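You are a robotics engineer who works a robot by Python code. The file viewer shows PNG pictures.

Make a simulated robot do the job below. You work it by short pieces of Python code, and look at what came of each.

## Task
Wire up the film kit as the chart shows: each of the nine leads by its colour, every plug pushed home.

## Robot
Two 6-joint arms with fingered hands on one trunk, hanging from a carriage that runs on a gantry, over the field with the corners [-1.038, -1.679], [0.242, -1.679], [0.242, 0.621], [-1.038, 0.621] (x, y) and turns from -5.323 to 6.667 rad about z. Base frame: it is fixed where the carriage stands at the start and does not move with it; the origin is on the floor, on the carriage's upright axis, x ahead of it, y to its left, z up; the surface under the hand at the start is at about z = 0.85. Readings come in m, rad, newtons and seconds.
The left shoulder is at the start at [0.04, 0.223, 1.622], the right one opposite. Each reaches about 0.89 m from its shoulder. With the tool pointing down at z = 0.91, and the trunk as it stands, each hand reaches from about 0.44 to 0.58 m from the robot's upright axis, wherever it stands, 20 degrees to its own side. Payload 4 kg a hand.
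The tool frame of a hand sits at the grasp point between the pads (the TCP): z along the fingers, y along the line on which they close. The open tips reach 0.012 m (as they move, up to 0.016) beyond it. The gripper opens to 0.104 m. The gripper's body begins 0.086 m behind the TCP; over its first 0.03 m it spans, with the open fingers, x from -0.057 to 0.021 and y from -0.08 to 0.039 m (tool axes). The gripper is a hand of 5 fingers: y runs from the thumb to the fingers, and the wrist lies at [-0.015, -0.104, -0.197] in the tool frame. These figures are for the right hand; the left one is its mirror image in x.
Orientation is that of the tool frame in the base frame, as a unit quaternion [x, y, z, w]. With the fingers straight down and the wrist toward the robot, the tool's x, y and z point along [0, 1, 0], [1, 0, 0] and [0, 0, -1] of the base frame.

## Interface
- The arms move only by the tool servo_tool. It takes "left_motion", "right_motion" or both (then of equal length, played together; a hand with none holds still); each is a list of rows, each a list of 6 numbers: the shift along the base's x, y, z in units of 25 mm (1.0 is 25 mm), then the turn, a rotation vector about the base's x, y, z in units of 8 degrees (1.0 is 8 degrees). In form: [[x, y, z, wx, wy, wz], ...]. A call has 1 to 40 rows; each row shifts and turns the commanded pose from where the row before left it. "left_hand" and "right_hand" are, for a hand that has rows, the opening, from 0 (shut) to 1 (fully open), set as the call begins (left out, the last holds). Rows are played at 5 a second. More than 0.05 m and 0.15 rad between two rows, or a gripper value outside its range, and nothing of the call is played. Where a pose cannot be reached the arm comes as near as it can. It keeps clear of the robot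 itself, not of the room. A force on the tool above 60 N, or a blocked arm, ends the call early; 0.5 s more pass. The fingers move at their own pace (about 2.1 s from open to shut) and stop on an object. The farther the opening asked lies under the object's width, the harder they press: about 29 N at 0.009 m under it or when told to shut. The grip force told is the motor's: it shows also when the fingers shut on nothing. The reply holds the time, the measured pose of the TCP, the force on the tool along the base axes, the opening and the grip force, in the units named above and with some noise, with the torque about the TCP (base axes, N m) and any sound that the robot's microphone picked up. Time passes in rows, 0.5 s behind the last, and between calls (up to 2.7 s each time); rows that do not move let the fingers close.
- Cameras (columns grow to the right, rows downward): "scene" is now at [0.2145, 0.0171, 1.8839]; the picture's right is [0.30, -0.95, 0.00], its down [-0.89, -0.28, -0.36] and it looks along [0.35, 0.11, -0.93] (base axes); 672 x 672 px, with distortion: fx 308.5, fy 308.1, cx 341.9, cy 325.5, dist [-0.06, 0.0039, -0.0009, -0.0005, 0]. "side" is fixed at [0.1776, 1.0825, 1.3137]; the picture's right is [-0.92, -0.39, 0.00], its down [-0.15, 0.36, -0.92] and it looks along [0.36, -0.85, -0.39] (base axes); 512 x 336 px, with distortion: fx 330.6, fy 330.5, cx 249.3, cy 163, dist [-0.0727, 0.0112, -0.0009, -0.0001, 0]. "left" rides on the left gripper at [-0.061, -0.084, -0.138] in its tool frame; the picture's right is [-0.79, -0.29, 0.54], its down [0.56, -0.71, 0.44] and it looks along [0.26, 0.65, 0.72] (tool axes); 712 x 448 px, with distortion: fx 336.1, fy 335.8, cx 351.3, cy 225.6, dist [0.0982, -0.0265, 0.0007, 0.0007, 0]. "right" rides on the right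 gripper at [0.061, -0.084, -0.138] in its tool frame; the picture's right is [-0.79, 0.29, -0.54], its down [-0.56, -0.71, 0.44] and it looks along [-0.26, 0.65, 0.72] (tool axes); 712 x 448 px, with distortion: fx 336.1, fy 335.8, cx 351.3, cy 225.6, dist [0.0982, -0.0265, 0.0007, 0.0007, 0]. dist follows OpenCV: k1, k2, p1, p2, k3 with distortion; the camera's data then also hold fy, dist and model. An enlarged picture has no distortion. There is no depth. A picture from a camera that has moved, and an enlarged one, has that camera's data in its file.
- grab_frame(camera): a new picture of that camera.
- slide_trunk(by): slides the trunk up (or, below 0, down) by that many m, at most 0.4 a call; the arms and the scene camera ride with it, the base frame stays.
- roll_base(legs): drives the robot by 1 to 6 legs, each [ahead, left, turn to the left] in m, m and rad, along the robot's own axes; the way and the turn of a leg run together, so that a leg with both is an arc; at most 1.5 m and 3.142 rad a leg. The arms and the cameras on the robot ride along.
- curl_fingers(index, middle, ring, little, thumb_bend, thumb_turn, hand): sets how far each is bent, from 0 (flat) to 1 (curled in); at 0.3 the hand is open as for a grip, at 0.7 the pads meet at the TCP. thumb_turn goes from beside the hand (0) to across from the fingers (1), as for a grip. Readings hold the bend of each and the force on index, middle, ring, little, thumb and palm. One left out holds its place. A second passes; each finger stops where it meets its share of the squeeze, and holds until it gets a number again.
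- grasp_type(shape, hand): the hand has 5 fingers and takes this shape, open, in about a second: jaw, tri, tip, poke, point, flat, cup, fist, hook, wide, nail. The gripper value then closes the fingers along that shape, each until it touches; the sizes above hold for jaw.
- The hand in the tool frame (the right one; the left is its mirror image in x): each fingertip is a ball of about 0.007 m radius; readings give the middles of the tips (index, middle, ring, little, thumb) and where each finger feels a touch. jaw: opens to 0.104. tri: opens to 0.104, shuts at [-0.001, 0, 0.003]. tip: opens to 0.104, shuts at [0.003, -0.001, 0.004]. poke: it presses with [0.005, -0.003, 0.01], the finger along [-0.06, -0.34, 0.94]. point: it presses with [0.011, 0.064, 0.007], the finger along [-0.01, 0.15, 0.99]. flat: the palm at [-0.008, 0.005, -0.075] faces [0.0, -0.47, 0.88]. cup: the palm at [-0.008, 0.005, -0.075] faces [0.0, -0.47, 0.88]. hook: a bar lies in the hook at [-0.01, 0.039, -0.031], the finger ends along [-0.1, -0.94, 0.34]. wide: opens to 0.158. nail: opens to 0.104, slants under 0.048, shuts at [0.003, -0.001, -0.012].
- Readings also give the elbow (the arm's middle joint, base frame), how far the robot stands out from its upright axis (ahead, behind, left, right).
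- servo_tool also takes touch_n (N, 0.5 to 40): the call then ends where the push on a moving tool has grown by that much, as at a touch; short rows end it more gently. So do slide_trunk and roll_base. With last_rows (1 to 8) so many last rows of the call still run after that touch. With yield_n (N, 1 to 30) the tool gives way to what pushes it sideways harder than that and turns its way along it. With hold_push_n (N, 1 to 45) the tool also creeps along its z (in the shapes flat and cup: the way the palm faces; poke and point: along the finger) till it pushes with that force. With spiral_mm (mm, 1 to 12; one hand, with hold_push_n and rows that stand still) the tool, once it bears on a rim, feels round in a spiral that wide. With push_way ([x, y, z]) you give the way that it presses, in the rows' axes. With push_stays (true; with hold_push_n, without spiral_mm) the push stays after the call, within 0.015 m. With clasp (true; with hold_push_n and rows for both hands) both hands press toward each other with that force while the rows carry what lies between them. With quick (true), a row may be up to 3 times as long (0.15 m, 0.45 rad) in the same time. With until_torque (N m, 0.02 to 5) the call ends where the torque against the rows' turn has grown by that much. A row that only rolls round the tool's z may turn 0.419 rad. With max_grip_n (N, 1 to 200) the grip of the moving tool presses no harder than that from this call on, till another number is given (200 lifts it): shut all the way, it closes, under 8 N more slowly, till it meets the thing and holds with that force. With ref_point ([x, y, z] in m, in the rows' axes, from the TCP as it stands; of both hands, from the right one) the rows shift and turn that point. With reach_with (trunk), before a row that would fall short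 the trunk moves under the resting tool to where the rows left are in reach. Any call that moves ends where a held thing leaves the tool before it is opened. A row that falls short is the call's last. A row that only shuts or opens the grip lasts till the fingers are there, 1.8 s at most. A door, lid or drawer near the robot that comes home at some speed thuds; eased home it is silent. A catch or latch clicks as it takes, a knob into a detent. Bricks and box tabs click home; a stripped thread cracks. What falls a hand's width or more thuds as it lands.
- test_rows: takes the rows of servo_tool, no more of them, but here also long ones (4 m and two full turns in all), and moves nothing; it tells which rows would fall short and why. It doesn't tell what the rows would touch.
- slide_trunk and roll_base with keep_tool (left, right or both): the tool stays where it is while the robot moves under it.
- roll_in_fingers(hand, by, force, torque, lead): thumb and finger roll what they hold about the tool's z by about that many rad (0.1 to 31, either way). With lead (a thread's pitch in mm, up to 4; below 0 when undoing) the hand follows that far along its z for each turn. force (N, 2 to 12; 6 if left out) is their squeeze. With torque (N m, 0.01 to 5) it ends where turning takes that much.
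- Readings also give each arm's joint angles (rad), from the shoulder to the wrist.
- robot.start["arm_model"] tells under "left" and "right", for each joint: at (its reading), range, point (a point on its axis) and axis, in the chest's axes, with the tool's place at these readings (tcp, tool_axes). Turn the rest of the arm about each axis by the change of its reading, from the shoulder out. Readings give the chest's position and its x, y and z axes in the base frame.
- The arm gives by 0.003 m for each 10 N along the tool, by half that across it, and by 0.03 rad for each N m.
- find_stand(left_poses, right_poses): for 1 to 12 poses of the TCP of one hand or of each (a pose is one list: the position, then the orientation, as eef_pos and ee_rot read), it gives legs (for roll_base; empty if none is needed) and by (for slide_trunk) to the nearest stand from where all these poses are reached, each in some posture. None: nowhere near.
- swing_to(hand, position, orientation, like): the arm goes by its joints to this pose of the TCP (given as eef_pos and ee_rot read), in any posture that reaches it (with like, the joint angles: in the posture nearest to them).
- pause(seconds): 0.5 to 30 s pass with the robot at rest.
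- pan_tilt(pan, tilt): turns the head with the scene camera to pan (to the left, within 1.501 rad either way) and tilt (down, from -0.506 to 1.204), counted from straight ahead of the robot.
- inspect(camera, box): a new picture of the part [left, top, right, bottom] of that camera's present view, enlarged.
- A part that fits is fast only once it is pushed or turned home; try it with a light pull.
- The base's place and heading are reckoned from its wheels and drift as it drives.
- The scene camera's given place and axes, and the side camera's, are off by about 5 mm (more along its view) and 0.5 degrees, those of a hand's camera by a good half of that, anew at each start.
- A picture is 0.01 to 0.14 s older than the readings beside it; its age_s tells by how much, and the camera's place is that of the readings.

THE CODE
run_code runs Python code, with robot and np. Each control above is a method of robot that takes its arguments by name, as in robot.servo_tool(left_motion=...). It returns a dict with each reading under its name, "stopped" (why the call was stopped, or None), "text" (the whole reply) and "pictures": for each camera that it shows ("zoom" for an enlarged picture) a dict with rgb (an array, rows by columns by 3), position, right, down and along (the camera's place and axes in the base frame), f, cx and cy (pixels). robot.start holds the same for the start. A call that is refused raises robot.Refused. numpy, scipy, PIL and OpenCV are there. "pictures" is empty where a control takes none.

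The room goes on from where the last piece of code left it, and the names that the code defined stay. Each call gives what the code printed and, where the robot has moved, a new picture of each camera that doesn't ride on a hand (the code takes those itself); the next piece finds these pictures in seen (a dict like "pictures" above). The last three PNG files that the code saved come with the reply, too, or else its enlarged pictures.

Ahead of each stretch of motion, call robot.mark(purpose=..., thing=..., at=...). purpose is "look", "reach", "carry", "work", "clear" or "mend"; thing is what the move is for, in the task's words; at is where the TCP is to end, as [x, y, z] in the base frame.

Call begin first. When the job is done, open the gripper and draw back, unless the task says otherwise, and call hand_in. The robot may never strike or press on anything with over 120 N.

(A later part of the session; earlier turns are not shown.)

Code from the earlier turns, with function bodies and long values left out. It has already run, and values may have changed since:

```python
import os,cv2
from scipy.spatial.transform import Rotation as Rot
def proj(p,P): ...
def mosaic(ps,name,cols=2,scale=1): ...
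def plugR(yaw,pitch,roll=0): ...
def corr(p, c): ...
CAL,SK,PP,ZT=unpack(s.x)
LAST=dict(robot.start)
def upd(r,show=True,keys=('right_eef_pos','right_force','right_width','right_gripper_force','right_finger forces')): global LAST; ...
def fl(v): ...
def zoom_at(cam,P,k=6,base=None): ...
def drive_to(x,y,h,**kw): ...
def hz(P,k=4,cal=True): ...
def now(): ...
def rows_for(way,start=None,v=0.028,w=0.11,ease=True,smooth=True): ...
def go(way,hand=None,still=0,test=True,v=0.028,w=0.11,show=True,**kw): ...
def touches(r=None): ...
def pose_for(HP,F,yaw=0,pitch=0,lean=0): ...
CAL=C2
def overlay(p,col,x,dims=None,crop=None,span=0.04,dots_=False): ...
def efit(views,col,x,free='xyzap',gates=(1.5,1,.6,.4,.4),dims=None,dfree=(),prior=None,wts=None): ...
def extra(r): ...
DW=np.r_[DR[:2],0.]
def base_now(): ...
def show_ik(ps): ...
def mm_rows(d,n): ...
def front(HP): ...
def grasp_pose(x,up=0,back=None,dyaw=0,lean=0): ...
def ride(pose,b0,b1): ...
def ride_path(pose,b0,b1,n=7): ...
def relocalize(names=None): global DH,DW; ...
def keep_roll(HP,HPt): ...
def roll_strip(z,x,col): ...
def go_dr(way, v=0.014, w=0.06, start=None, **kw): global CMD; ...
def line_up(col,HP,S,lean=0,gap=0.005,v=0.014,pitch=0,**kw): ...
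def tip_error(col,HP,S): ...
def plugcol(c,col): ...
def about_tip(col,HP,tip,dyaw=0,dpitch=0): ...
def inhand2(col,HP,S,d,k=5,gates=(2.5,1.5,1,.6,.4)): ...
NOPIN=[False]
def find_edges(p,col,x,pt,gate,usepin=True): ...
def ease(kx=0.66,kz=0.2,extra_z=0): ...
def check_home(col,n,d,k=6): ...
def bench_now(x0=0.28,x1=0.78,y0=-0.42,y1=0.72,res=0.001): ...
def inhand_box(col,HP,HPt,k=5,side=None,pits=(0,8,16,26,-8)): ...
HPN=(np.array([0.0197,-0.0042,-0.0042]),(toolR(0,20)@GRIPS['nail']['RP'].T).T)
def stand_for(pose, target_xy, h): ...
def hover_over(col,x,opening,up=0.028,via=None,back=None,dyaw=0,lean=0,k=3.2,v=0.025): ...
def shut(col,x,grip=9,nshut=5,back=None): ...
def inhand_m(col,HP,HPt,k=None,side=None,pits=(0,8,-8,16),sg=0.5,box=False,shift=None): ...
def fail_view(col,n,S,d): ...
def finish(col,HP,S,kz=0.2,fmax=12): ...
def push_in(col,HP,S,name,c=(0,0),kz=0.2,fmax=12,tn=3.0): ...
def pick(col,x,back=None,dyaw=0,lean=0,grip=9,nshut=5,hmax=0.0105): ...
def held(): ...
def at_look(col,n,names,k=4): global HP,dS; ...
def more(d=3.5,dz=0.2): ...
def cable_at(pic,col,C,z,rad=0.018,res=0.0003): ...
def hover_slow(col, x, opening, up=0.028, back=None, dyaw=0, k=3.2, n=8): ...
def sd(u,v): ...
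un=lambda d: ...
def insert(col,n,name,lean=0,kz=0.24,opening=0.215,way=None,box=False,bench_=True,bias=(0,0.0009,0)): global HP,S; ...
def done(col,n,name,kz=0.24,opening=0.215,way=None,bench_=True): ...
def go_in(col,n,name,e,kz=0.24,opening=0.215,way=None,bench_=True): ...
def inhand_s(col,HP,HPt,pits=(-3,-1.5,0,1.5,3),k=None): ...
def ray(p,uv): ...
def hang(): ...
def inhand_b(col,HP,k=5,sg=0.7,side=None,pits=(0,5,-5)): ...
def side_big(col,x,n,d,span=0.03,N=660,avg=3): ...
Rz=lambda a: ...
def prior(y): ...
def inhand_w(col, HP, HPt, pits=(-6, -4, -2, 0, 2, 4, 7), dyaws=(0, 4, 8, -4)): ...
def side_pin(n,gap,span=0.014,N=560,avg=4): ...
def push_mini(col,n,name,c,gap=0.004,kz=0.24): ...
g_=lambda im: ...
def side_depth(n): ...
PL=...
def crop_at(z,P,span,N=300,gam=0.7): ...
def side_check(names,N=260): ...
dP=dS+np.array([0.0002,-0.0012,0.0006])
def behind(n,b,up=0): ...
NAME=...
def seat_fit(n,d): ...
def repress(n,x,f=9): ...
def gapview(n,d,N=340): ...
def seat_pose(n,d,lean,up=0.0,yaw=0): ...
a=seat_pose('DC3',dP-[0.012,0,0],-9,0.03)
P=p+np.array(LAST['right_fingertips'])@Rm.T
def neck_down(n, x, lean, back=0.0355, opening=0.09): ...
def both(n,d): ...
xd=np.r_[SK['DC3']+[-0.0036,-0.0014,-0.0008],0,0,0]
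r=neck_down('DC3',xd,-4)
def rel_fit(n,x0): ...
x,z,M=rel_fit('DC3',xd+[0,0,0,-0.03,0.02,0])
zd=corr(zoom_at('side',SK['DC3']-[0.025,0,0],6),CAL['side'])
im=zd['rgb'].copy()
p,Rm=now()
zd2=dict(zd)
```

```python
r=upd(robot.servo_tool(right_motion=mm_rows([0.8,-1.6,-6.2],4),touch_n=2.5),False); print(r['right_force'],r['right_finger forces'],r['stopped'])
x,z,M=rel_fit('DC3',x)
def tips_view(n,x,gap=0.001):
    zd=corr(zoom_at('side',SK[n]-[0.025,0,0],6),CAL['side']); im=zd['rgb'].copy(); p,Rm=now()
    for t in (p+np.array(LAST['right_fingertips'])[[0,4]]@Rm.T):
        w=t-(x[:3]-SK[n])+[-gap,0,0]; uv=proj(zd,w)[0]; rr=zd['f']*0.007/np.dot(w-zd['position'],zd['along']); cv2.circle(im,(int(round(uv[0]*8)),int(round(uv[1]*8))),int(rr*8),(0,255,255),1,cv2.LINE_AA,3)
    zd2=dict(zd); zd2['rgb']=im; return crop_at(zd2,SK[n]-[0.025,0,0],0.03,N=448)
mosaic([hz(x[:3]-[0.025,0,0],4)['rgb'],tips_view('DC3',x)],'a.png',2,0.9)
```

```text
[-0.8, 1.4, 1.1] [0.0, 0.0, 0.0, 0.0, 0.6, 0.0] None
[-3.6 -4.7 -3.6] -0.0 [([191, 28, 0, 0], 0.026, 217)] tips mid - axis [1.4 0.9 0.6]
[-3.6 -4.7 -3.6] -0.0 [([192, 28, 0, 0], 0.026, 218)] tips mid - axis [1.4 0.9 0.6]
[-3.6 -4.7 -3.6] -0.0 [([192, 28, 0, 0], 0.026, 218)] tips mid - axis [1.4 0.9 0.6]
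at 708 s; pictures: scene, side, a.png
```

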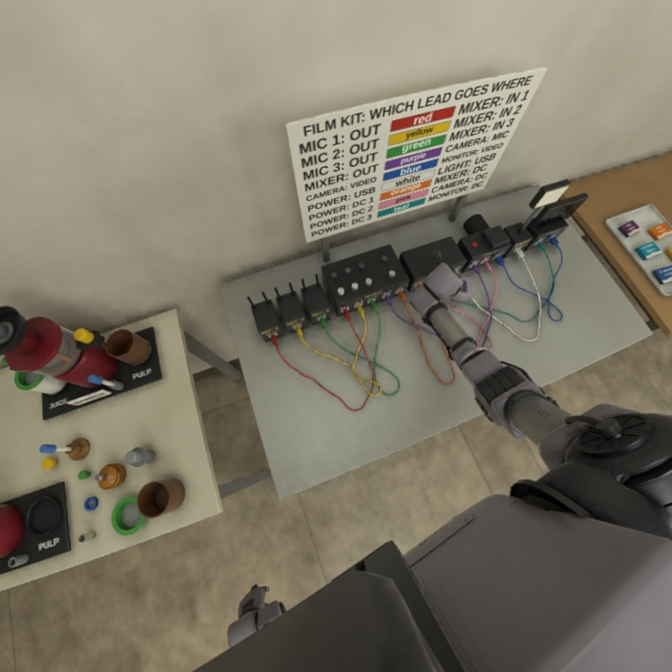

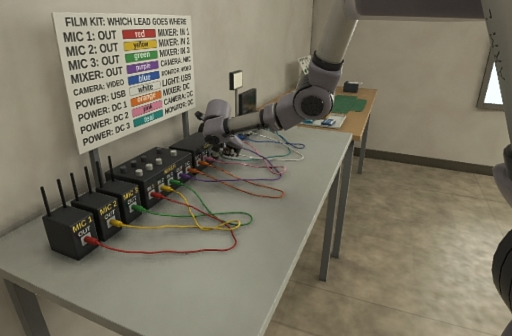

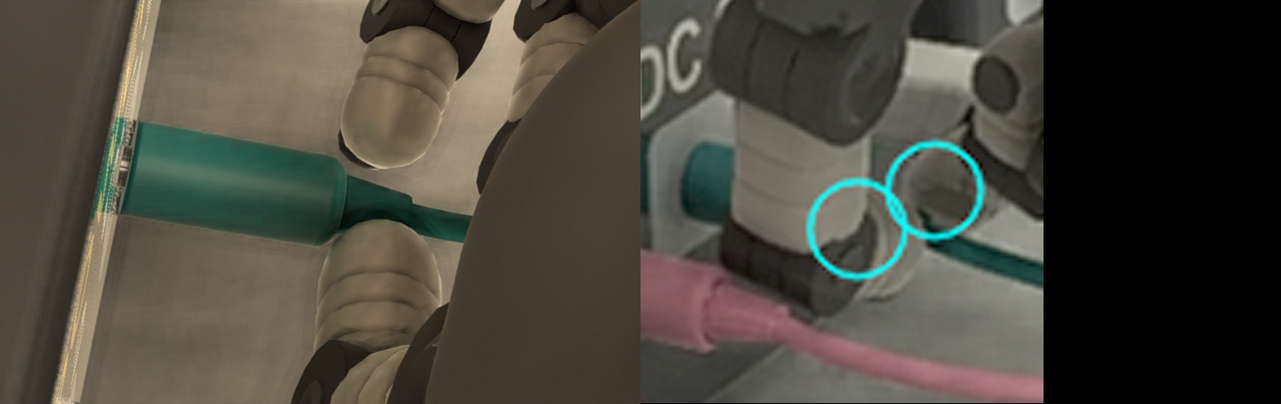

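```python
def neck_press(n,f=14,kz=0.24):
    robot.mark(purpose='work',thing='press the %s plug fully home in %s'%(PL[n],NAME[n]),at=fl(now()[0]+[0.003,0,0]))
    r=upd(robot.servo_tool(right_motion=[[0.]*6]*3,right_hand=0.0,max_grip_n=14),False); F=r['right_force']; print('shut',F,r['right_finger forces'],r['right_width'])
    df=f+F[0]; r=upd(robot.servo_tool(right_motion=mm_rows([0.72*df+1.8,0.2*F[1],kz*df+0.25*F[2]],9),touch_n=f+3),False); print('pressed',r['right_force'],r['right_finger forces'],r['right_width'],r['stopped'],extra(r)); return r
r=neck_press('DC3')
mosaic([gapview('DC3',x[:3]-SK['DC3'],448),hz(x[:3]-[0.025,0,0],4)['rgb'],crop_at(corr(zoom_at('side',SK['DC3']-[0.025,0,0],6),CAL['side']),SK['DC3']-[0.025,0,0],0.03,N=448)],'a.png',3,0.7)
```

```text
shut [-0.4, -0.4, 1.6] [6.9, 0.1, 0.0, 0.0, 5.5, 0.0] 0.0018
pressed [-14.2, -1.2, 0.0] [16.2, 0.0, 0.0, 0.1, 11.5, 0.0] 0.0007 None []
at 712 s; pictures: scene, side, a.png
```

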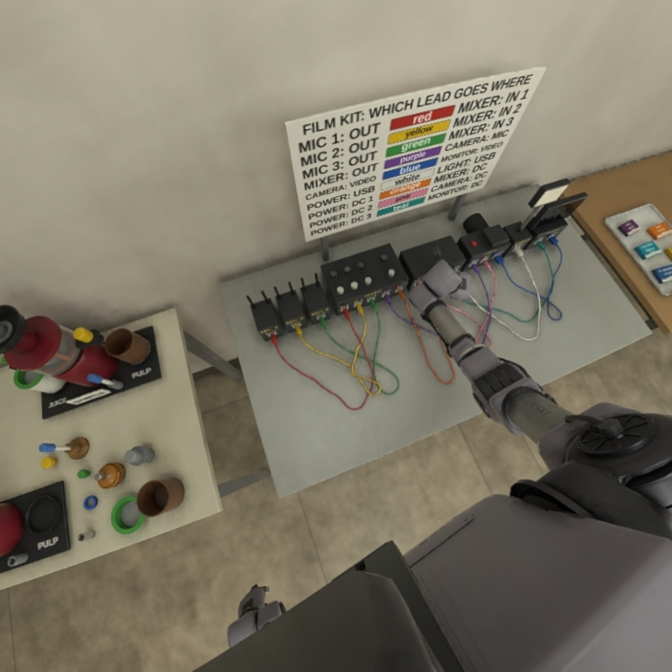

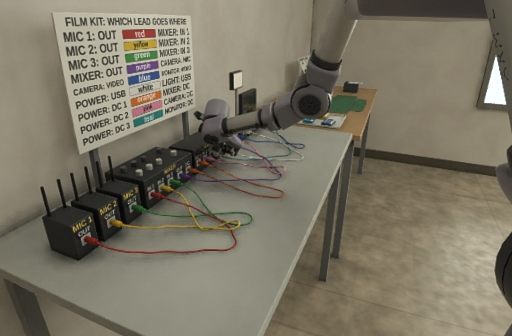

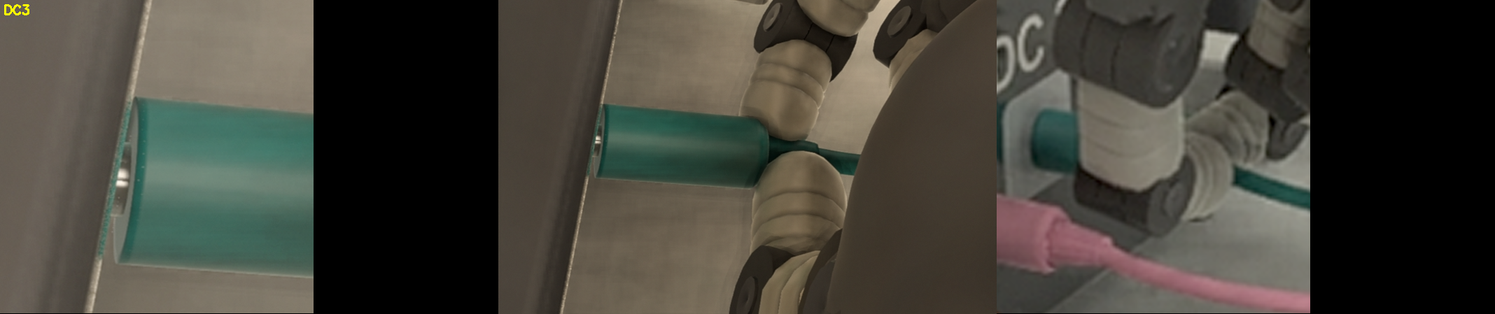

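```python
z=hz(x[:3]-[0.014,0,0],6); NOPIN[0]=True
for pt in (0,4,-4):
    y,q=efit([z],'teal',np.r_[x[:3],0.03,np.radians(pt),0],gates=(3.5,2.5,1.5,1,.6,.4,.4)); print(((y[:3]-SK['DC3'])*1000).round(1),np.degrees(y[3:5]).round(1),q)
z2=hz(SK['PUSB']+x[:3]-SK['DC3']-[0.014,0,0],6); y2,q=efit([z2],'white',np.r_[SK['PUSB']+x[:3]-SK['DC3'],0,0,0],gates=(3.5,2.5,1.5,1,.6,.4,.4)); print('PUSB',((y2[:3]-SK['PUSB'])*1000).round(1),np.degrees(y2[3:5]).round(1),q)
NOPIN[0]=False
upd(robot.pause(seconds=0.6),False); print(LAST['right_force'],LAST['right_torque'],touches())
mosaic([overlay(z,'teal',y,crop=600,span=0.022),gapview('DC3',x[:3]-SK['DC3'],600)],'a.png',2)
```

```text
[-3.6 -2.3 -3.1] [6.1 2.8] [([165, 7, 0, 39], 0.013, 199)]
[-4.2 -2.6 -3.7] [ 4.8 -0.1] [([170, 9, 0, 0], 0.021, 162)]
[-4.5 -1.9 -2. ] [9.3 9.8] [([167, 10, 0, 2], 0.028, 152)]
PUSB [-3.4 -2.5 -2.9] [ 0.2 -0.2] [([222, 36, 0], 0.02, 222)]
[-13.4, -0.7, 0.2] [0.03, -0.14, -0.1] [array([ 0.0065,  0.0028, -0.0102]), array([-0.0007, -0.0044, -0.0129])]
at 712 s; pictures: scene, side, a.png
```

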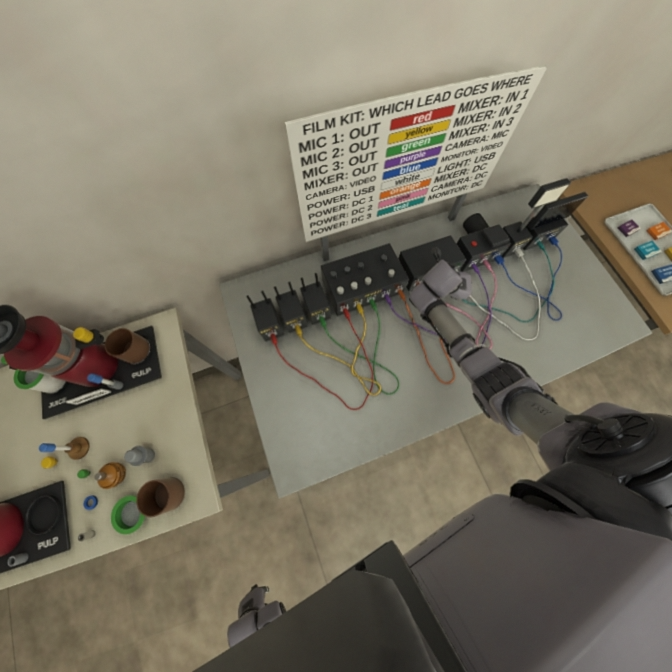

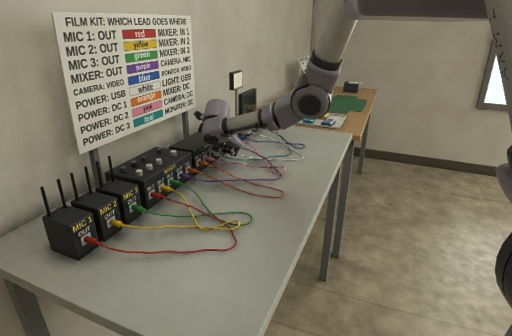

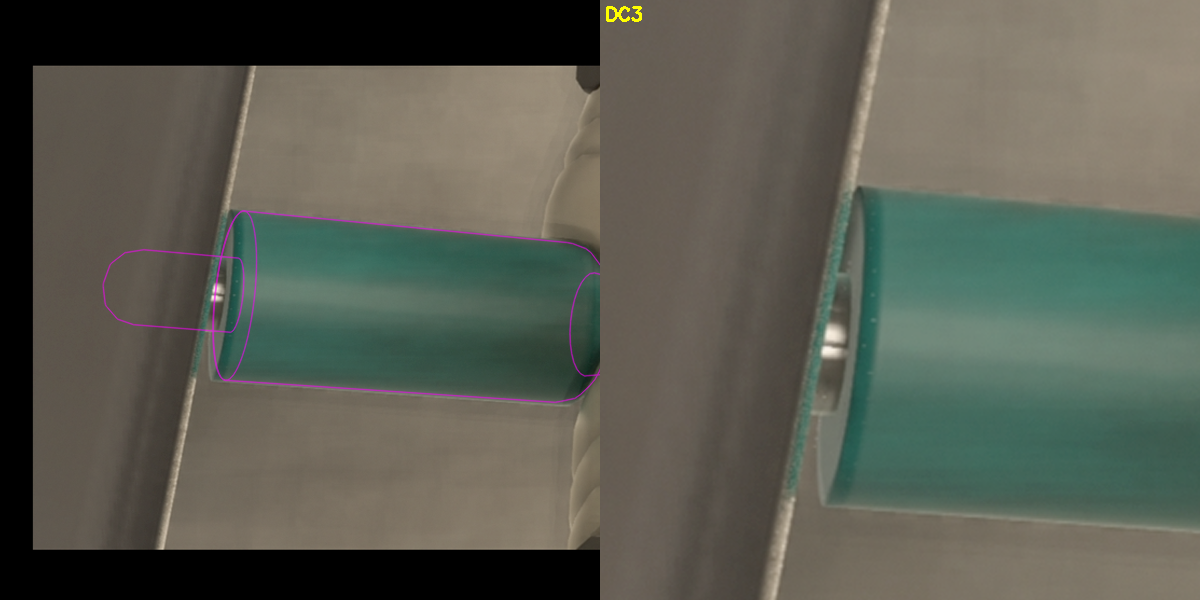

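```python
r=upd(robot.servo_tool(right_motion=mm_rows([0.8,3.0,0.6],5),touch_n=8),False); print(r['right_force'],r['right_finger forces'],r['right_width'],r['stopped'],extra(r))
z=hz(x[:3]-[0.014,0,0],6); NOPIN[0]=True
y,q=efit([z],'teal',np.r_[x[:3],0.02,0,0],gates=(3.5,2.5,1.5,1,.6,.4,.4)); print(((y[:3]-SK['DC3'])*1000).round(1),np.degrees(y[3:5]).round(1),q); NOPIN[0]=False
mosaic([overlay(z,'teal',y,crop=500,span=0.022),gapview('DC3',x[:3]-SK['DC3'],500),crop_at(corr(zoom_at('side',SK['DC3']-[0.025,0,0],6),CAL['side']),SK['DC3']-[0.025,0,0],0.03,N=500)],'a.png',3,0.8)
```

```text
[-13.6, -3.2, -0.8] [19.1, 0.0, 0.0, 0.0, 10.7, 0.0] 0.0006 None []
[-3.3 -2.5 -3.5] [3.4 1.8] [([176, 11, 0, 18], 0.012, 185)]
at 714 s; pictures: scene, side, a.png
```

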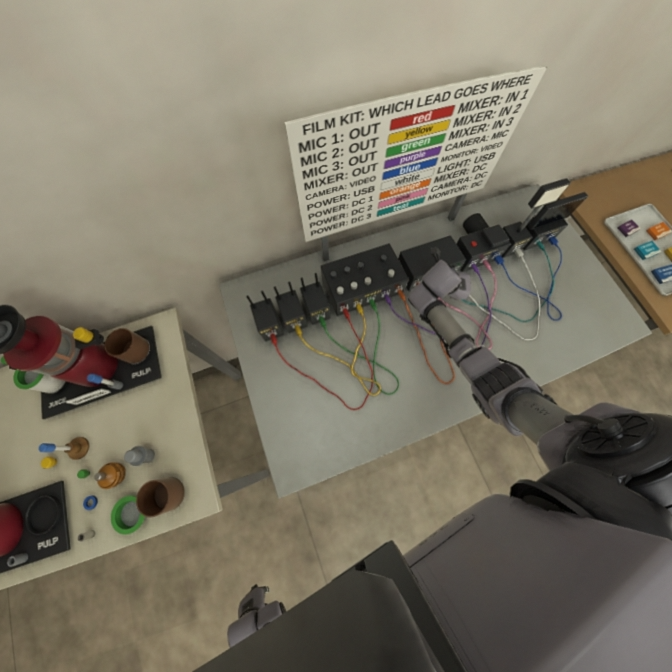

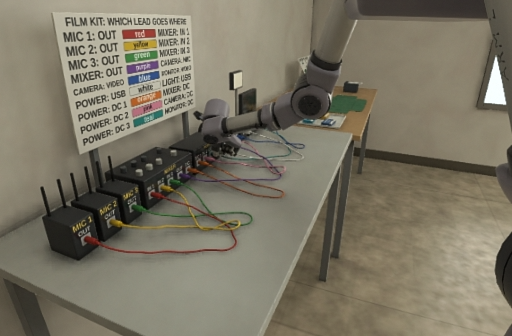

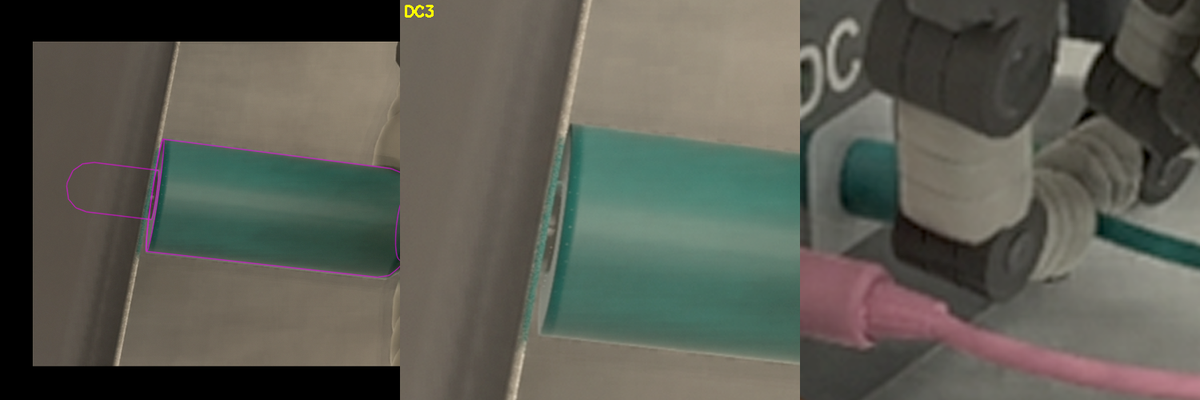

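```python
def neck_off(n,kz=0.24,opening=0.1):
    F=LAST['right_force']; d=[0.68*F[0],0.3*F[1],kz*F[0]+0.25*F[2]]
    r=upd(robot.servo_tool(right_motion=mm_rows(d,4)+[[0.]*6]),False); print('eased',r['right_force'])
    robot.mark(purpose='clear',thing='%s plug in %s'%(PL[n],NAME[n]),at=fl(now()[0]+[-0.01,0,0.035]))
    r=upd(robot.servo_tool(right_motion=[[0.]*6],right_hand=opening),False); print('open',r['right_force'],r['right_finger forces'],r['right_width'])
    p,Rm=now(); r=go([(p+[-0.003,0,0.014],None),(p+[-0.008,0,0.036],None)],v=0.01); return r
r=neck_off('DC3')
dP=x[:3]-SK['DC3']+[0.001,0.001,0.001]
mosaic([gapview(n,dP,300) for n in ('DC3','PUSB','CMIC','CDC','CVID')]+side_check(['DC1','DC2','DC3'],N=300),'a.png',4,1)
```

```text
eased [-1.9, -0.5, 0.7]
open [-1.4, -0.6, 1.1] [0.0, 0.0, 0.0, 0.0, 1.8, 0.0] 0.0101
t 717.4 stop None eef_pos=[0.6934, 0.1282, 0.9111] force=[-0.9, -0.5, -0.2] width=0.0109 gripper_force=0.1 finger forces=[0.0, 0.1, 0.0, 0.0, 0.1, 0.1]
DC1 [ 0.06 -0.13] 2.2 [([112, 22, 20, 0], 0.14, 64)]
DC2 [ 0.27 -0.25] 3.2 [([106, 21, 12, 0], 0.185, 42)]
DC3 [-0.43  0.  ] 2.5 [([104, 21, 16, 0], 0.294, 47)]
at 717 s; pictures: scene, side, a.png
```

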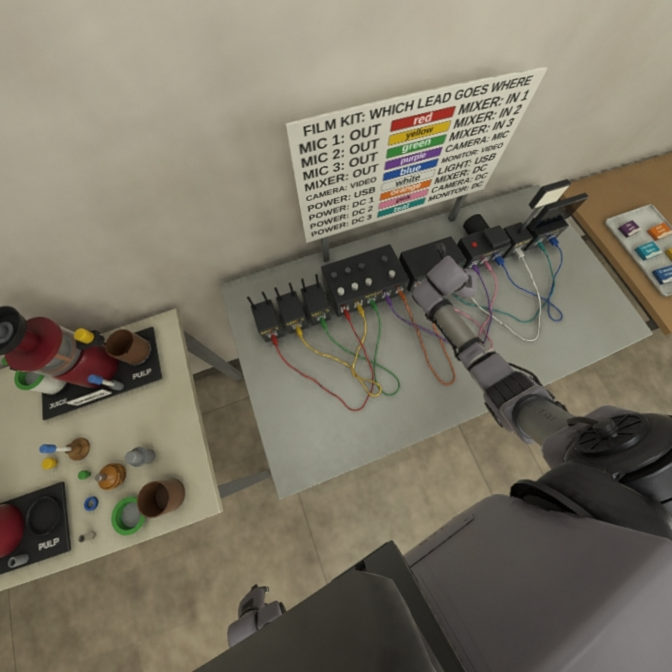

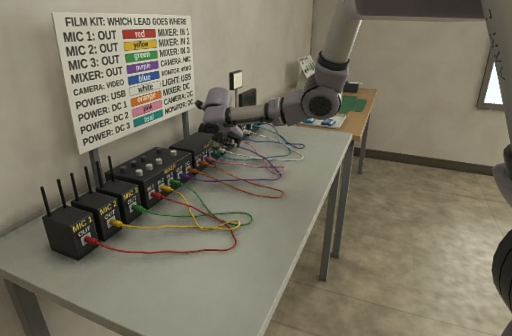

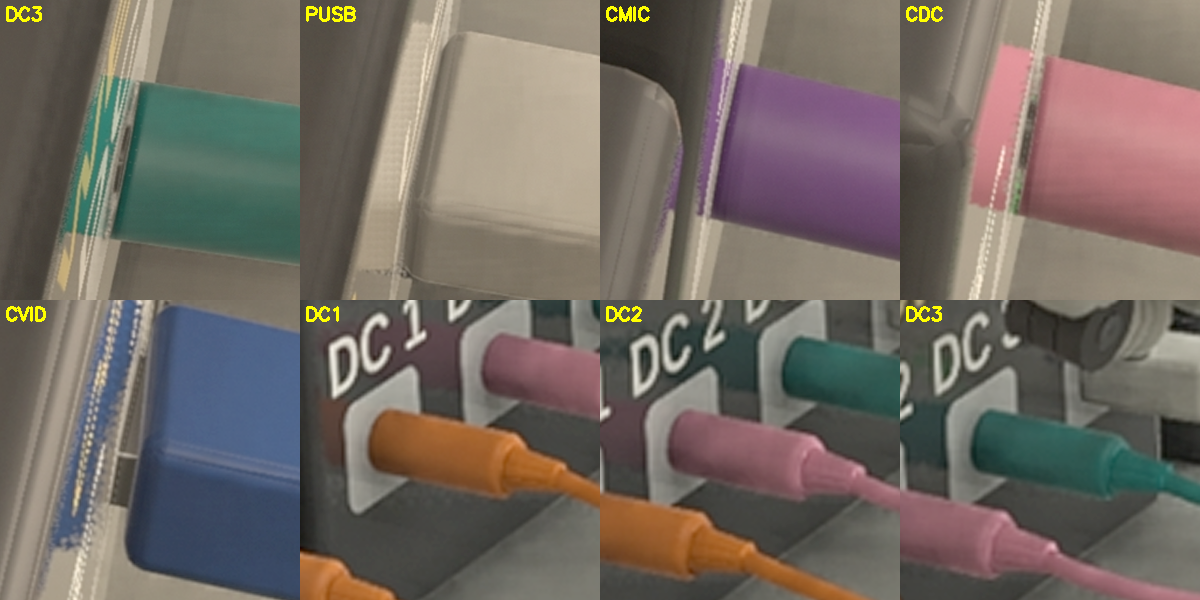

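```python
b0=base_now(); b1=(b0[0]-0.008,b0[1]-0.206,b0[2])
robot.mark(purpose='reach',thing='blue plug in CAMERA VIDEO',at=fl(seat_pose('CVID',dP-[0.016,0,0],-2)[0]))
drive_to(*b1)
x,z,M=rel_fit('CVID',np.r_[SK['CVID']+[-0.004,-0.003,-0.002],0,0,0])
d_=x[:3]-SK['CVID']+[0.0012,0,0]
mosaic([overlay(z,'blue',x,crop=300,span=0.03)]+[gapview(n,d_,300) for n in ('CDC','CVID','LUSB','NDC','NVID')],'a.png',3,1.2)
```

```text
t 719.3 stop None eef_pos=[0.6845, -0.0728, 0.9134] force=[0.2, -0.3, -0.1] width=0.0109 robot x, y, heading=[0.165, 0.3951, 0.181]
[-4.3 -2.2 -0.5] 3.6 [([236, 48, 0], 0.021, 252)] tips mid - axis [-11.8  10.5  34.1]
[-4.3 -2.2 -0.5] 3.6 [([236, 48, 0], 0.021, 251)] tips mid - axis [-11.8  10.5  34.1]
[-4.3 -2.2 -0.5] 3.6 [([236, 48, 0], 0.021, 251)] tips mid - axis [-11.8  10.5  34.1]
at 719 s; pictures: scene, side, a.png
```

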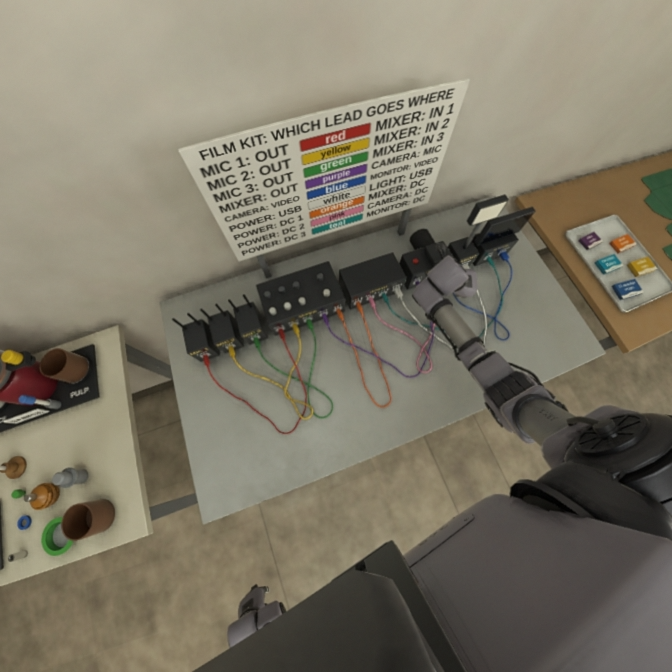

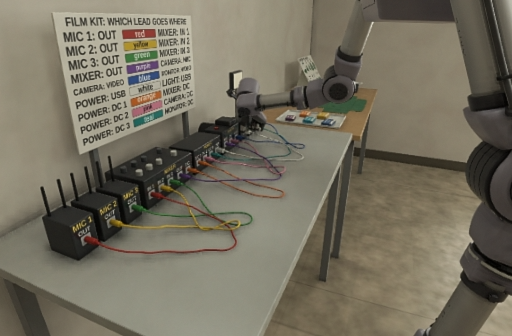

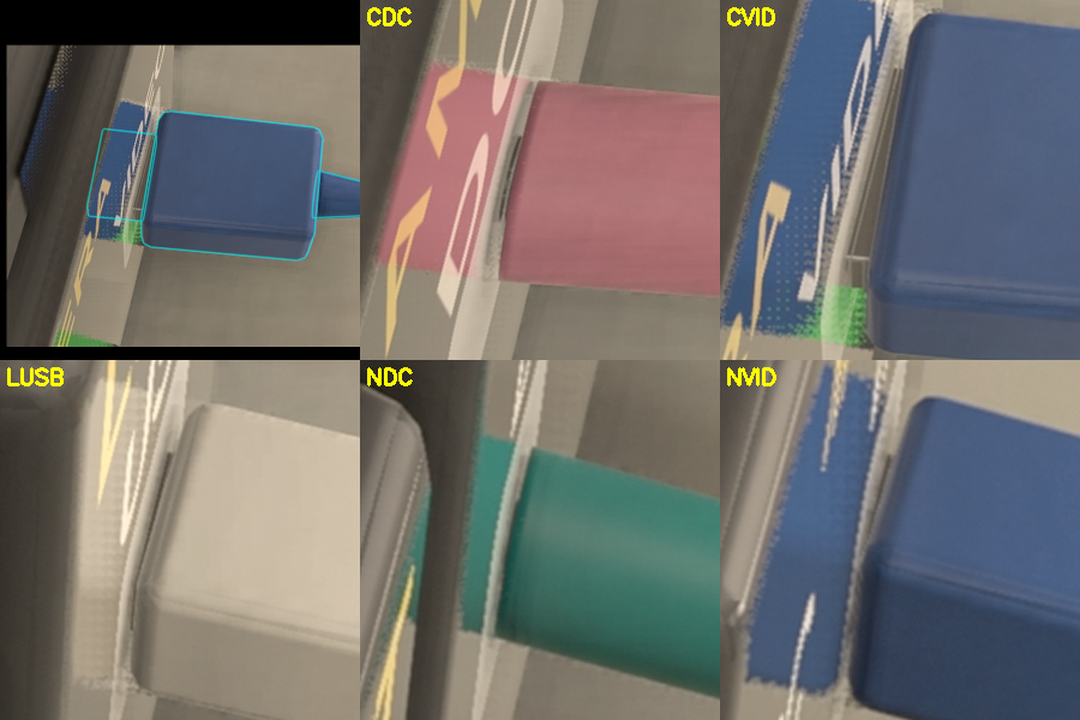

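```python
u=plugR(x[3],0)[:,0]; d=(x[:3]-u*0.0358+[0,0,0.0006]-M)*1000; print(d.round(1))
rows=mm_rows([d[0]*0.25,d[1]*0.3,d[2]*0.12],1)+mm_rows([d[0]*0.6,d[1]*0.7,d[2]*0.48],3)+mm_rows([d[0]*0.15,0,d[2]*0.4],4)
r=upd(robot.servo_tool(right_motion=rows,touch_n=2.5),False); print(r['right_force'],r['right_finger forces'],r['stopped'])
x,z,M=rel_fit('CVID',x)
mosaic([hz(x[:3]-[0.025,0,0],4)['rgb'],tips_view('CVID',x,0.0012)],'a.png',2,0.9)
```

```text
[ 11.  -10.5 -33.5]
[-0.8, -0.1, 0.4] [0.1, 0.0, 0.0, 0.0, 0.7, 0.0] None
[-2.7 -2.3 -0.3] 2.8 [([223, 29, 0], 0.023, 245)] tips mid - axis [-1.2 -0.7  1.1]
[-2.7 -2.3 -0.3] 2.8 [([223, 29, 0], 0.023, 245)] tips mid - axis [-1.2 -0.7  1.1]
[-2.7 -2.3 -0.3] 2.8 [([223, 29, 0], 0.023, 245)] tips mid - axis [-1.2 -0.7  1.1]
at 722 s; pictures: scene, side, a.png
```

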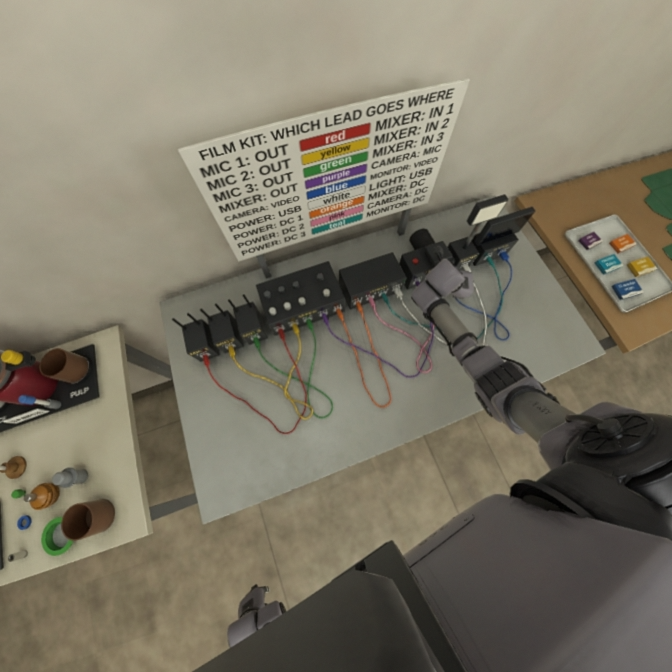

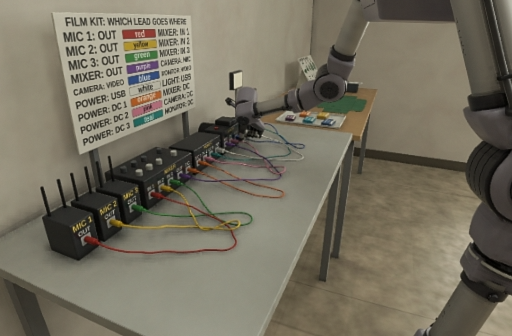

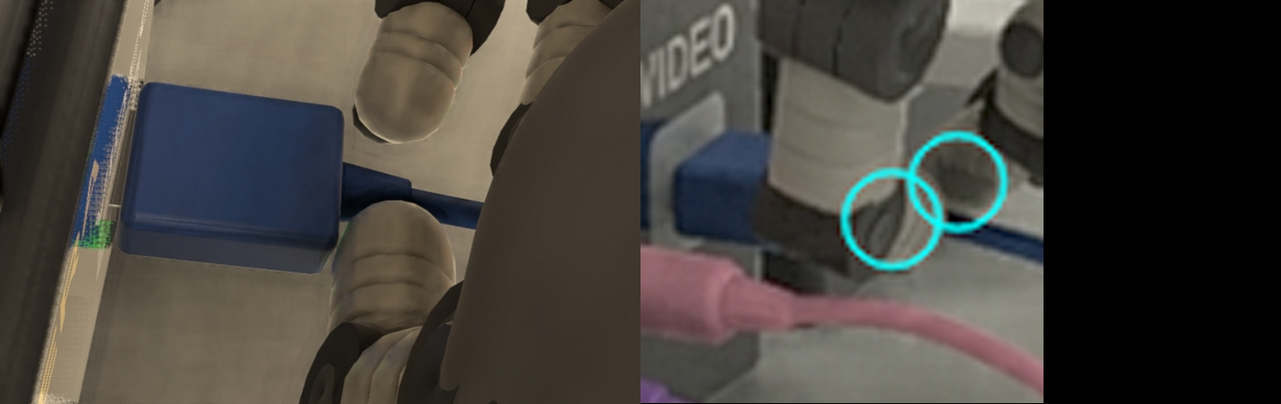

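```python
robot.mark(purpose='work',thing='press the blue plug fully home in CAMERA VIDEO',at=fl(now()[0]+[0.003,0.002,0]))
r=upd(robot.servo_tool(right_motion=mm_rows([1.0,1.8,-0.5],3),right_hand=0.0,max_grip_n=14),False); F=r['right_force']; print('shut',F,r['right_finger forces'],r['right_width'])
df=14+F[0]; r=upd(robot.servo_tool(right_motion=mm_rows([0.72*df+2.2,2.6,0.24*df+0.2*F[2]],9),touch_n=17),False); print('pressed',r['right_force'],r['right_finger forces'],r['right_width'],r['stopped'],extra(r))
z=hz(x[:3]-[0.014,0,0],6); NOPIN[0]=True
y,q=efit([z],'blue',np.r_[x[:3],0.02,0,0],gates=(3.5,2.5,1.5,1,.6,.4,.4)); print(((y[:3]-SK['CVID'])*1000).round(1),np.degrees(y[3:5]).round(1),q); NOPIN[0]=False
mosaic([overlay(z,'blue',y,crop=500,span=0.025),gapview('CVID',x[:3]-SK['CVID'],500),crop_at(corr(zoom_at('side',SK['CVID']-[0.025,0,0],6),CAL['side']),SK['CVID']-[0.025,0,0],0.03,N=500)],'a.png',3,0.8)
```

```text
shut [-0.1, -0.9, 0.1] [4.8, 0.1, 0.0, 0.0, 3.4, 0.0] 0.0001
pressed [-6.7, 0.8, 0.8] [9.9, 0.0, 0.0, 0.0, 4.5, 0.0] 0.0008 stopped in row 9 (right hand): the force on the tool changed by as much as was asked; the commanded pose now lies on the row's line, as far along as the tool got []
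[-3.4 -2.3 -0.6] [0.4 3.3] [([219, 10, 0], 0.018, 218)]
at 726 s; pictures: scene, side, a.png
```

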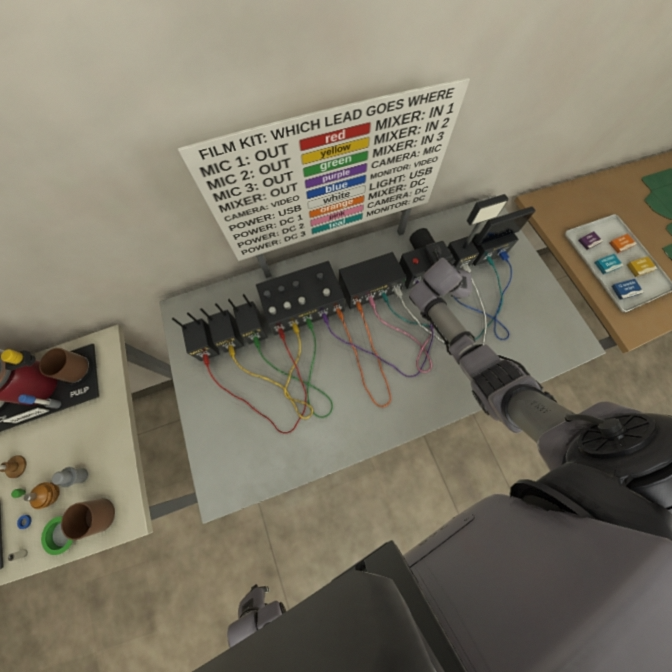

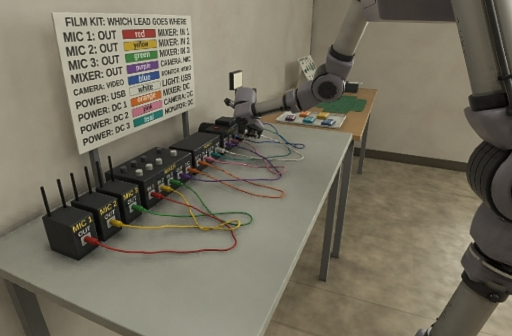

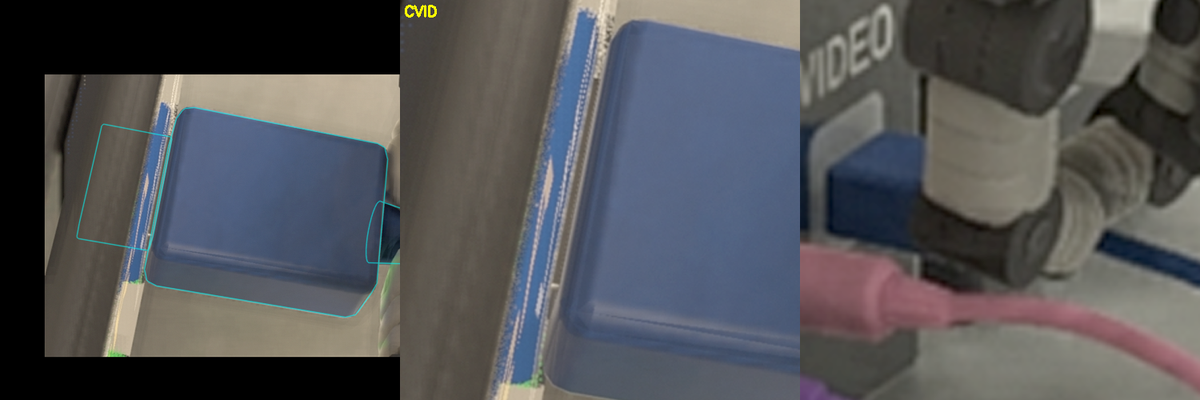

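```python
r=upd(robot.servo_tool(right_motion=mm_rows([4.2,0.5,2.8],5),touch_n=10),False); print('pressed',r['right_force'],r['right_finger forces'],r['right_width'],r['stopped'],extra(r))
g1=gapview('CVID',x[:3]-SK['CVID'],400)
r=neck_off('CVID',kz=0.2)
d_=x[:3]-SK['CVID']
mosaic([g1]+[gapview(n,d_,400) for n in ('CDC','CVID')],'a.png',3,1)
```

```text
pressed [-12.0, -1.9, -0.9] [19.7, 0.1, 0.0, 0.1, 9.5, 0.0] 0.0 None []
eased [-0.1, 0.1, -0.9]
open [0.3, 0.6, 0.1] [0.1, 0.0, 0.0, 0.0, 0.3, 0.0] 0.0109
t 732.4 stop None eef_pos=[0.688, -0.0802, 0.9161] force=[0.0, -1.0, 0.3] width=0.0107 gripper_force=0.0 finger forces=[0.0, 0.0, 0.0, 0.0, 0.0, 0.0]
at 732 s; pictures: scene, side, a.png
```

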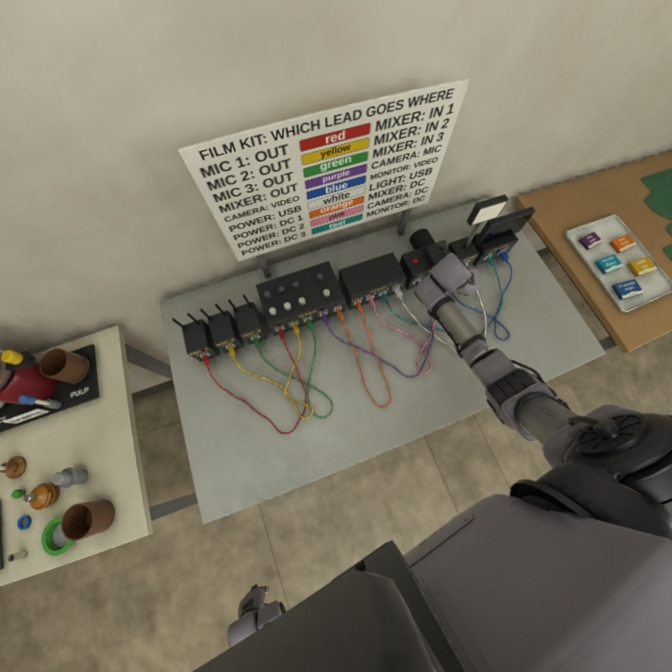

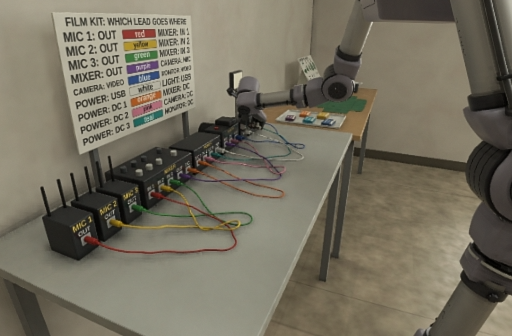

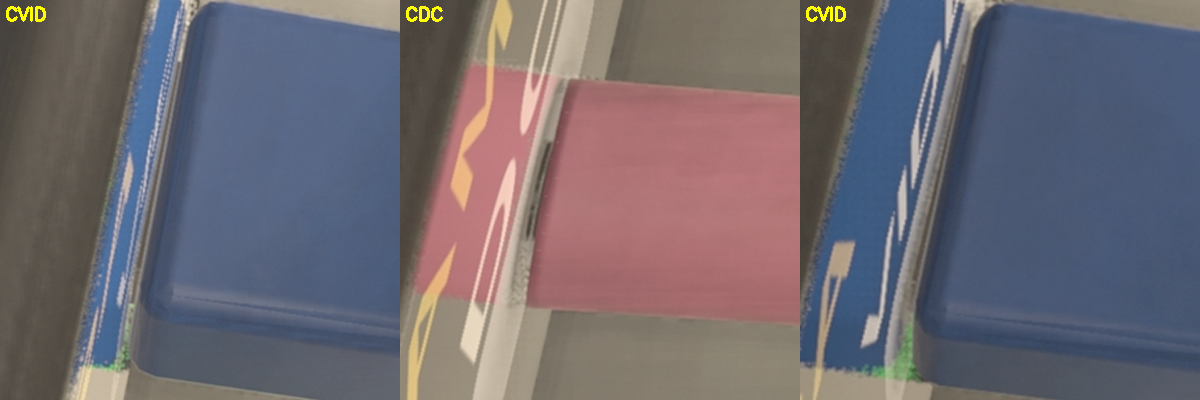

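```python
p,Rm=now(); robot.mark(purpose='clear',thing='the wired film kit',at=fl(p+[-0.22,-0.03,0.15]))
r=go([(p+[-0.05,0,0.045],None),(p+[-0.22,-0.03,0.15],None)],hand=1.0,v=0.024)
bench_now(y0=-0.42,y1=0.75)
mosaic(side_check(list(PL),N=230),'a.png',6,1)
z=zoom_at('scene',np.array([0.78,0.2,1.08])+DW,2.2); Image.fromarray(z['rgb'].astype('uint8')).save('b.png')
```

```text
TEST right hand would fall short: row 11, 12, 13, 14 (row 11: joint 6 at its end (1 is at the shoulder); short by 0.021 m and 0.0 rad; the last pose is in reach with the trunk moved by 0.1 m; with reach_with the robot looks for a place from which the rows are in reach)
right fingertips at the last pose, as now bent (base frame): [[0.467, -0.122, 1.078], [0.444, -0.103, 1.107], [0.427, -0.096, 1.11], [0.411, -0.089, 1.111], [0.467, -0.097, 1.08]]
Traceback (most recent call last):
  File "code206", line 2, in <module>
    r=go([(p+[-0.05,0,0.045],None),(p+[-0.22,-0.03,0.15],None)],hand=1.0,v=0.024)
  File "code16", line 6, in go
    if not t.startswith('every row is in reach'): print('TEST',t); raise RuntimeError('rows fall short')
                                                                   ^^^^^^^^^^^^^^^^^^^^^^^^^^^^^^^^^^^^^
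RuntimeError: rows fall short
at 732 s; pictures: scene, side
```

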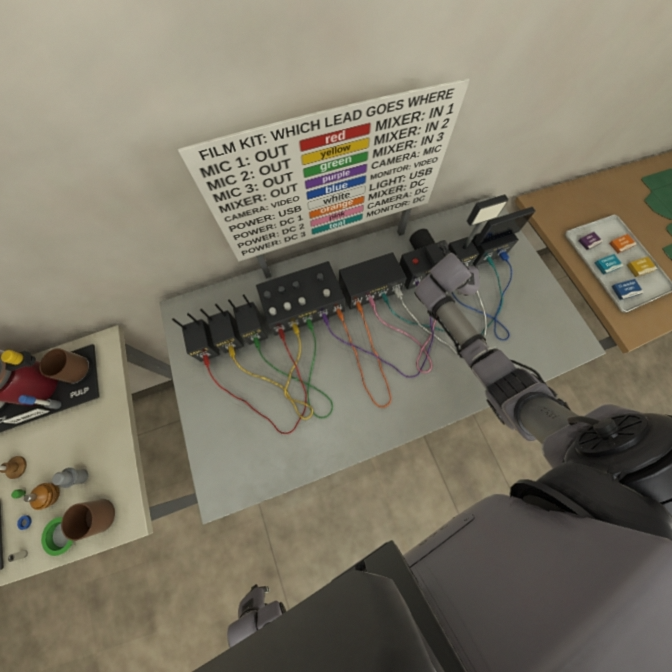

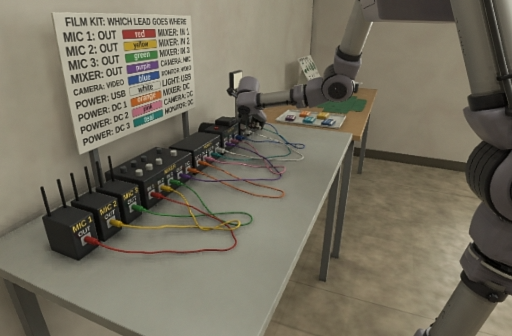

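```python
p,Rm=now(); Rt=Rot.from_euler('y',-18,degrees=True).as_matrix()@Rm; end=(p+[-0.18,-0.03,0.14],Rt); show_ik([end])
robot.mark(purpose='clear',thing='the wired film kit',at=fl(end[0]))
r=go([(p+[-0.045,0,0.045],None),end],hand=1.0,v=0.024)
bench_now(y0=-0.42,y1=0.75)
mosaic(side_check(list(PL),N=230),'a.png',6,1)
z=zoom_at('scene',np.array([0.78,0.2,1.02])+DW,1.8); mosaic([z['rgb']],'b.png',1,1.4)
```

```text
[-0.88  0.93  0.    2.16 -0.21 -1.43  3.  ] 0.14
TEST right hand would fall short: row 10, 11, 12 (row 10: joint 6 at its end (1 is at the shoulder); short by 0.019 m and 0.035 rad; the last pose is in reach with the trunk moved by 0.1 m; with reach_with the robot looks for a place from which the rows are in reach)
right fingertips at the last pose, as now bent (base frame): [[0.504, -0.122, 1.068], [0.472, -0.104, 1.088], [0.456, -0.097, 1.085], [0.44, -0.09, 1.082], [0.503, -0.098, 1.069]]
Traceback (most recent call last):
  File "code207", line 3, in <module>
    r=go([(p+[-0.045,0,0.045],None),end],hand=1.0,v=0.024)
  File "code16", line 6, in go
    if not t.startswith('every row is in reach'): print('TEST',t); raise RuntimeError('rows fall short')
                                                                   ^^^^^^^^^^^^^^^^^^^^^^^^^^^^^^^^^^^^^
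RuntimeError: rows fall short
at 732 s; pictures: scene, side
```

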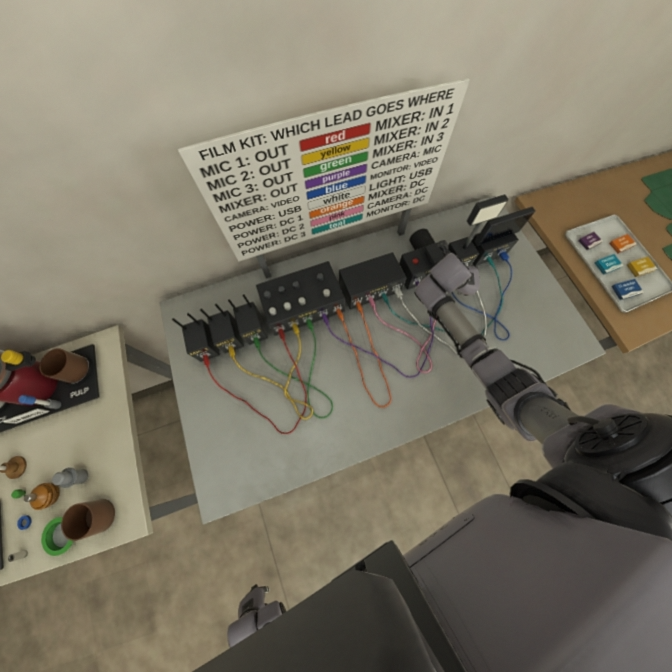

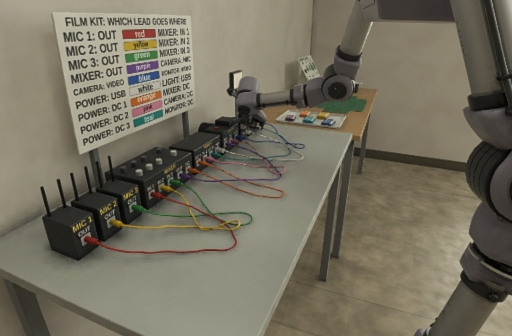

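```python
p,Rm=now(); end=(p+[-0.07,0,0.085],Rm); show_ik([end])
robot.mark(purpose='clear',thing='the wired film kit',at=fl(end[0]+[-0.25,0,0]))
r=go([(p+[-0.025,0,0.04],None),end],hand=1.0,v=0.018)
b0=base_now(); drive_to(b0[0]-0.27,b0[1],b0[2])
bench_now(y0=-0.42,y1=0.75)
mosaic(side_check(list(PL),N=230),'a.png',6,1)
z=zoom_at('scene',np.array([0.78,0.2,1.02])+DW,2.0); mosaic([z['rgb']],'b.png',1,1.4)
```

```text
[-0.2   0.58  0.    1.8  -0.06 -1.62  2.24] 0.0
t 734.6 stop None eef_pos=[0.6185, -0.0798, 1.0017] force=[0.2, 0.4, -0.7] width=0.0951 gripper_force=0.1 finger forces=[0.0, 0.0, 0.0, 0.0, 0.0, 0.1]
t 736.8 stop None eef_pos=[0.3488, -0.0797, 1.0001] force=[0.4, 0.1, 0.1] width=0.0951 robot x, y, heading=[-0.1067, 0.3956, 0.181]
MIC1 [ 0.19 -0.25] 0.5 [([169, 19, 43, 0], 0.106, 129)]
MIC2 [-0.1  -0.19] 0.2 [([159, 18, 58, 0], 0.126, 108)]
MIC3 [-0.09 -0.05] -0.1 [([148, 19, 40, 0], 0.118, 107)]
IN1 [-0.09 -0.07] 0.3 [([140, 19, 52, 0], 0.133, 93)]
IN2 [-0.24  0.01] 0.2 [([135, 19, 54, 0], 0.146, 77)]
IN3 [-0.46 -0.18] 0.7 [([131, 20, 50, 0], 0.163, 90)]
OUT [-0.22  0.2 ] 2.6 [([123, 21, 18, 0], 0.206, 57)]
MDC [-0.58  0.08] 1.5 [([116, 21, 17, 0], 0.108, 80)]
DC1 [ 0.07 -0.18] 2.1 [([111, 22, 19, 0], 0.153, 60)]
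DC2 [ 0.25 -0.23] 3.2 [([105, 21, 12, 0], 0.179, 39)]
DC3 [-0.49  0.  ] 2.6 [([104, 20, 14, 0], 0.199, 60)]
PUSB [0.27 0.23] 0.6 [([107, 16, 23], 0.106, 80)]
CMIC [0.07 0.21] 0.8 [([99, 19, 26, 0], 0.146, 59)]
CDC [-1.04  0.07] 0.8 [([94, 20, 12, 0], 0.191, 51)]
CVID [-0.35  0.11] 0.5 [([94, 15, 18], 0.118, 64)]
LUSB [0.14 0.59] 1.6 [([93, 15, 15], 0.142, 49)]
NDC [0.05 0.19] 2.3 [([83, 18, 18, 0], 0.122, 59)]
NVID [ 0.2  -0.35] 0.6 [([84, 14, 15], 0.084, 68)]
at 754 s; pictures: scene, side, top.png, a.png, b.png
```

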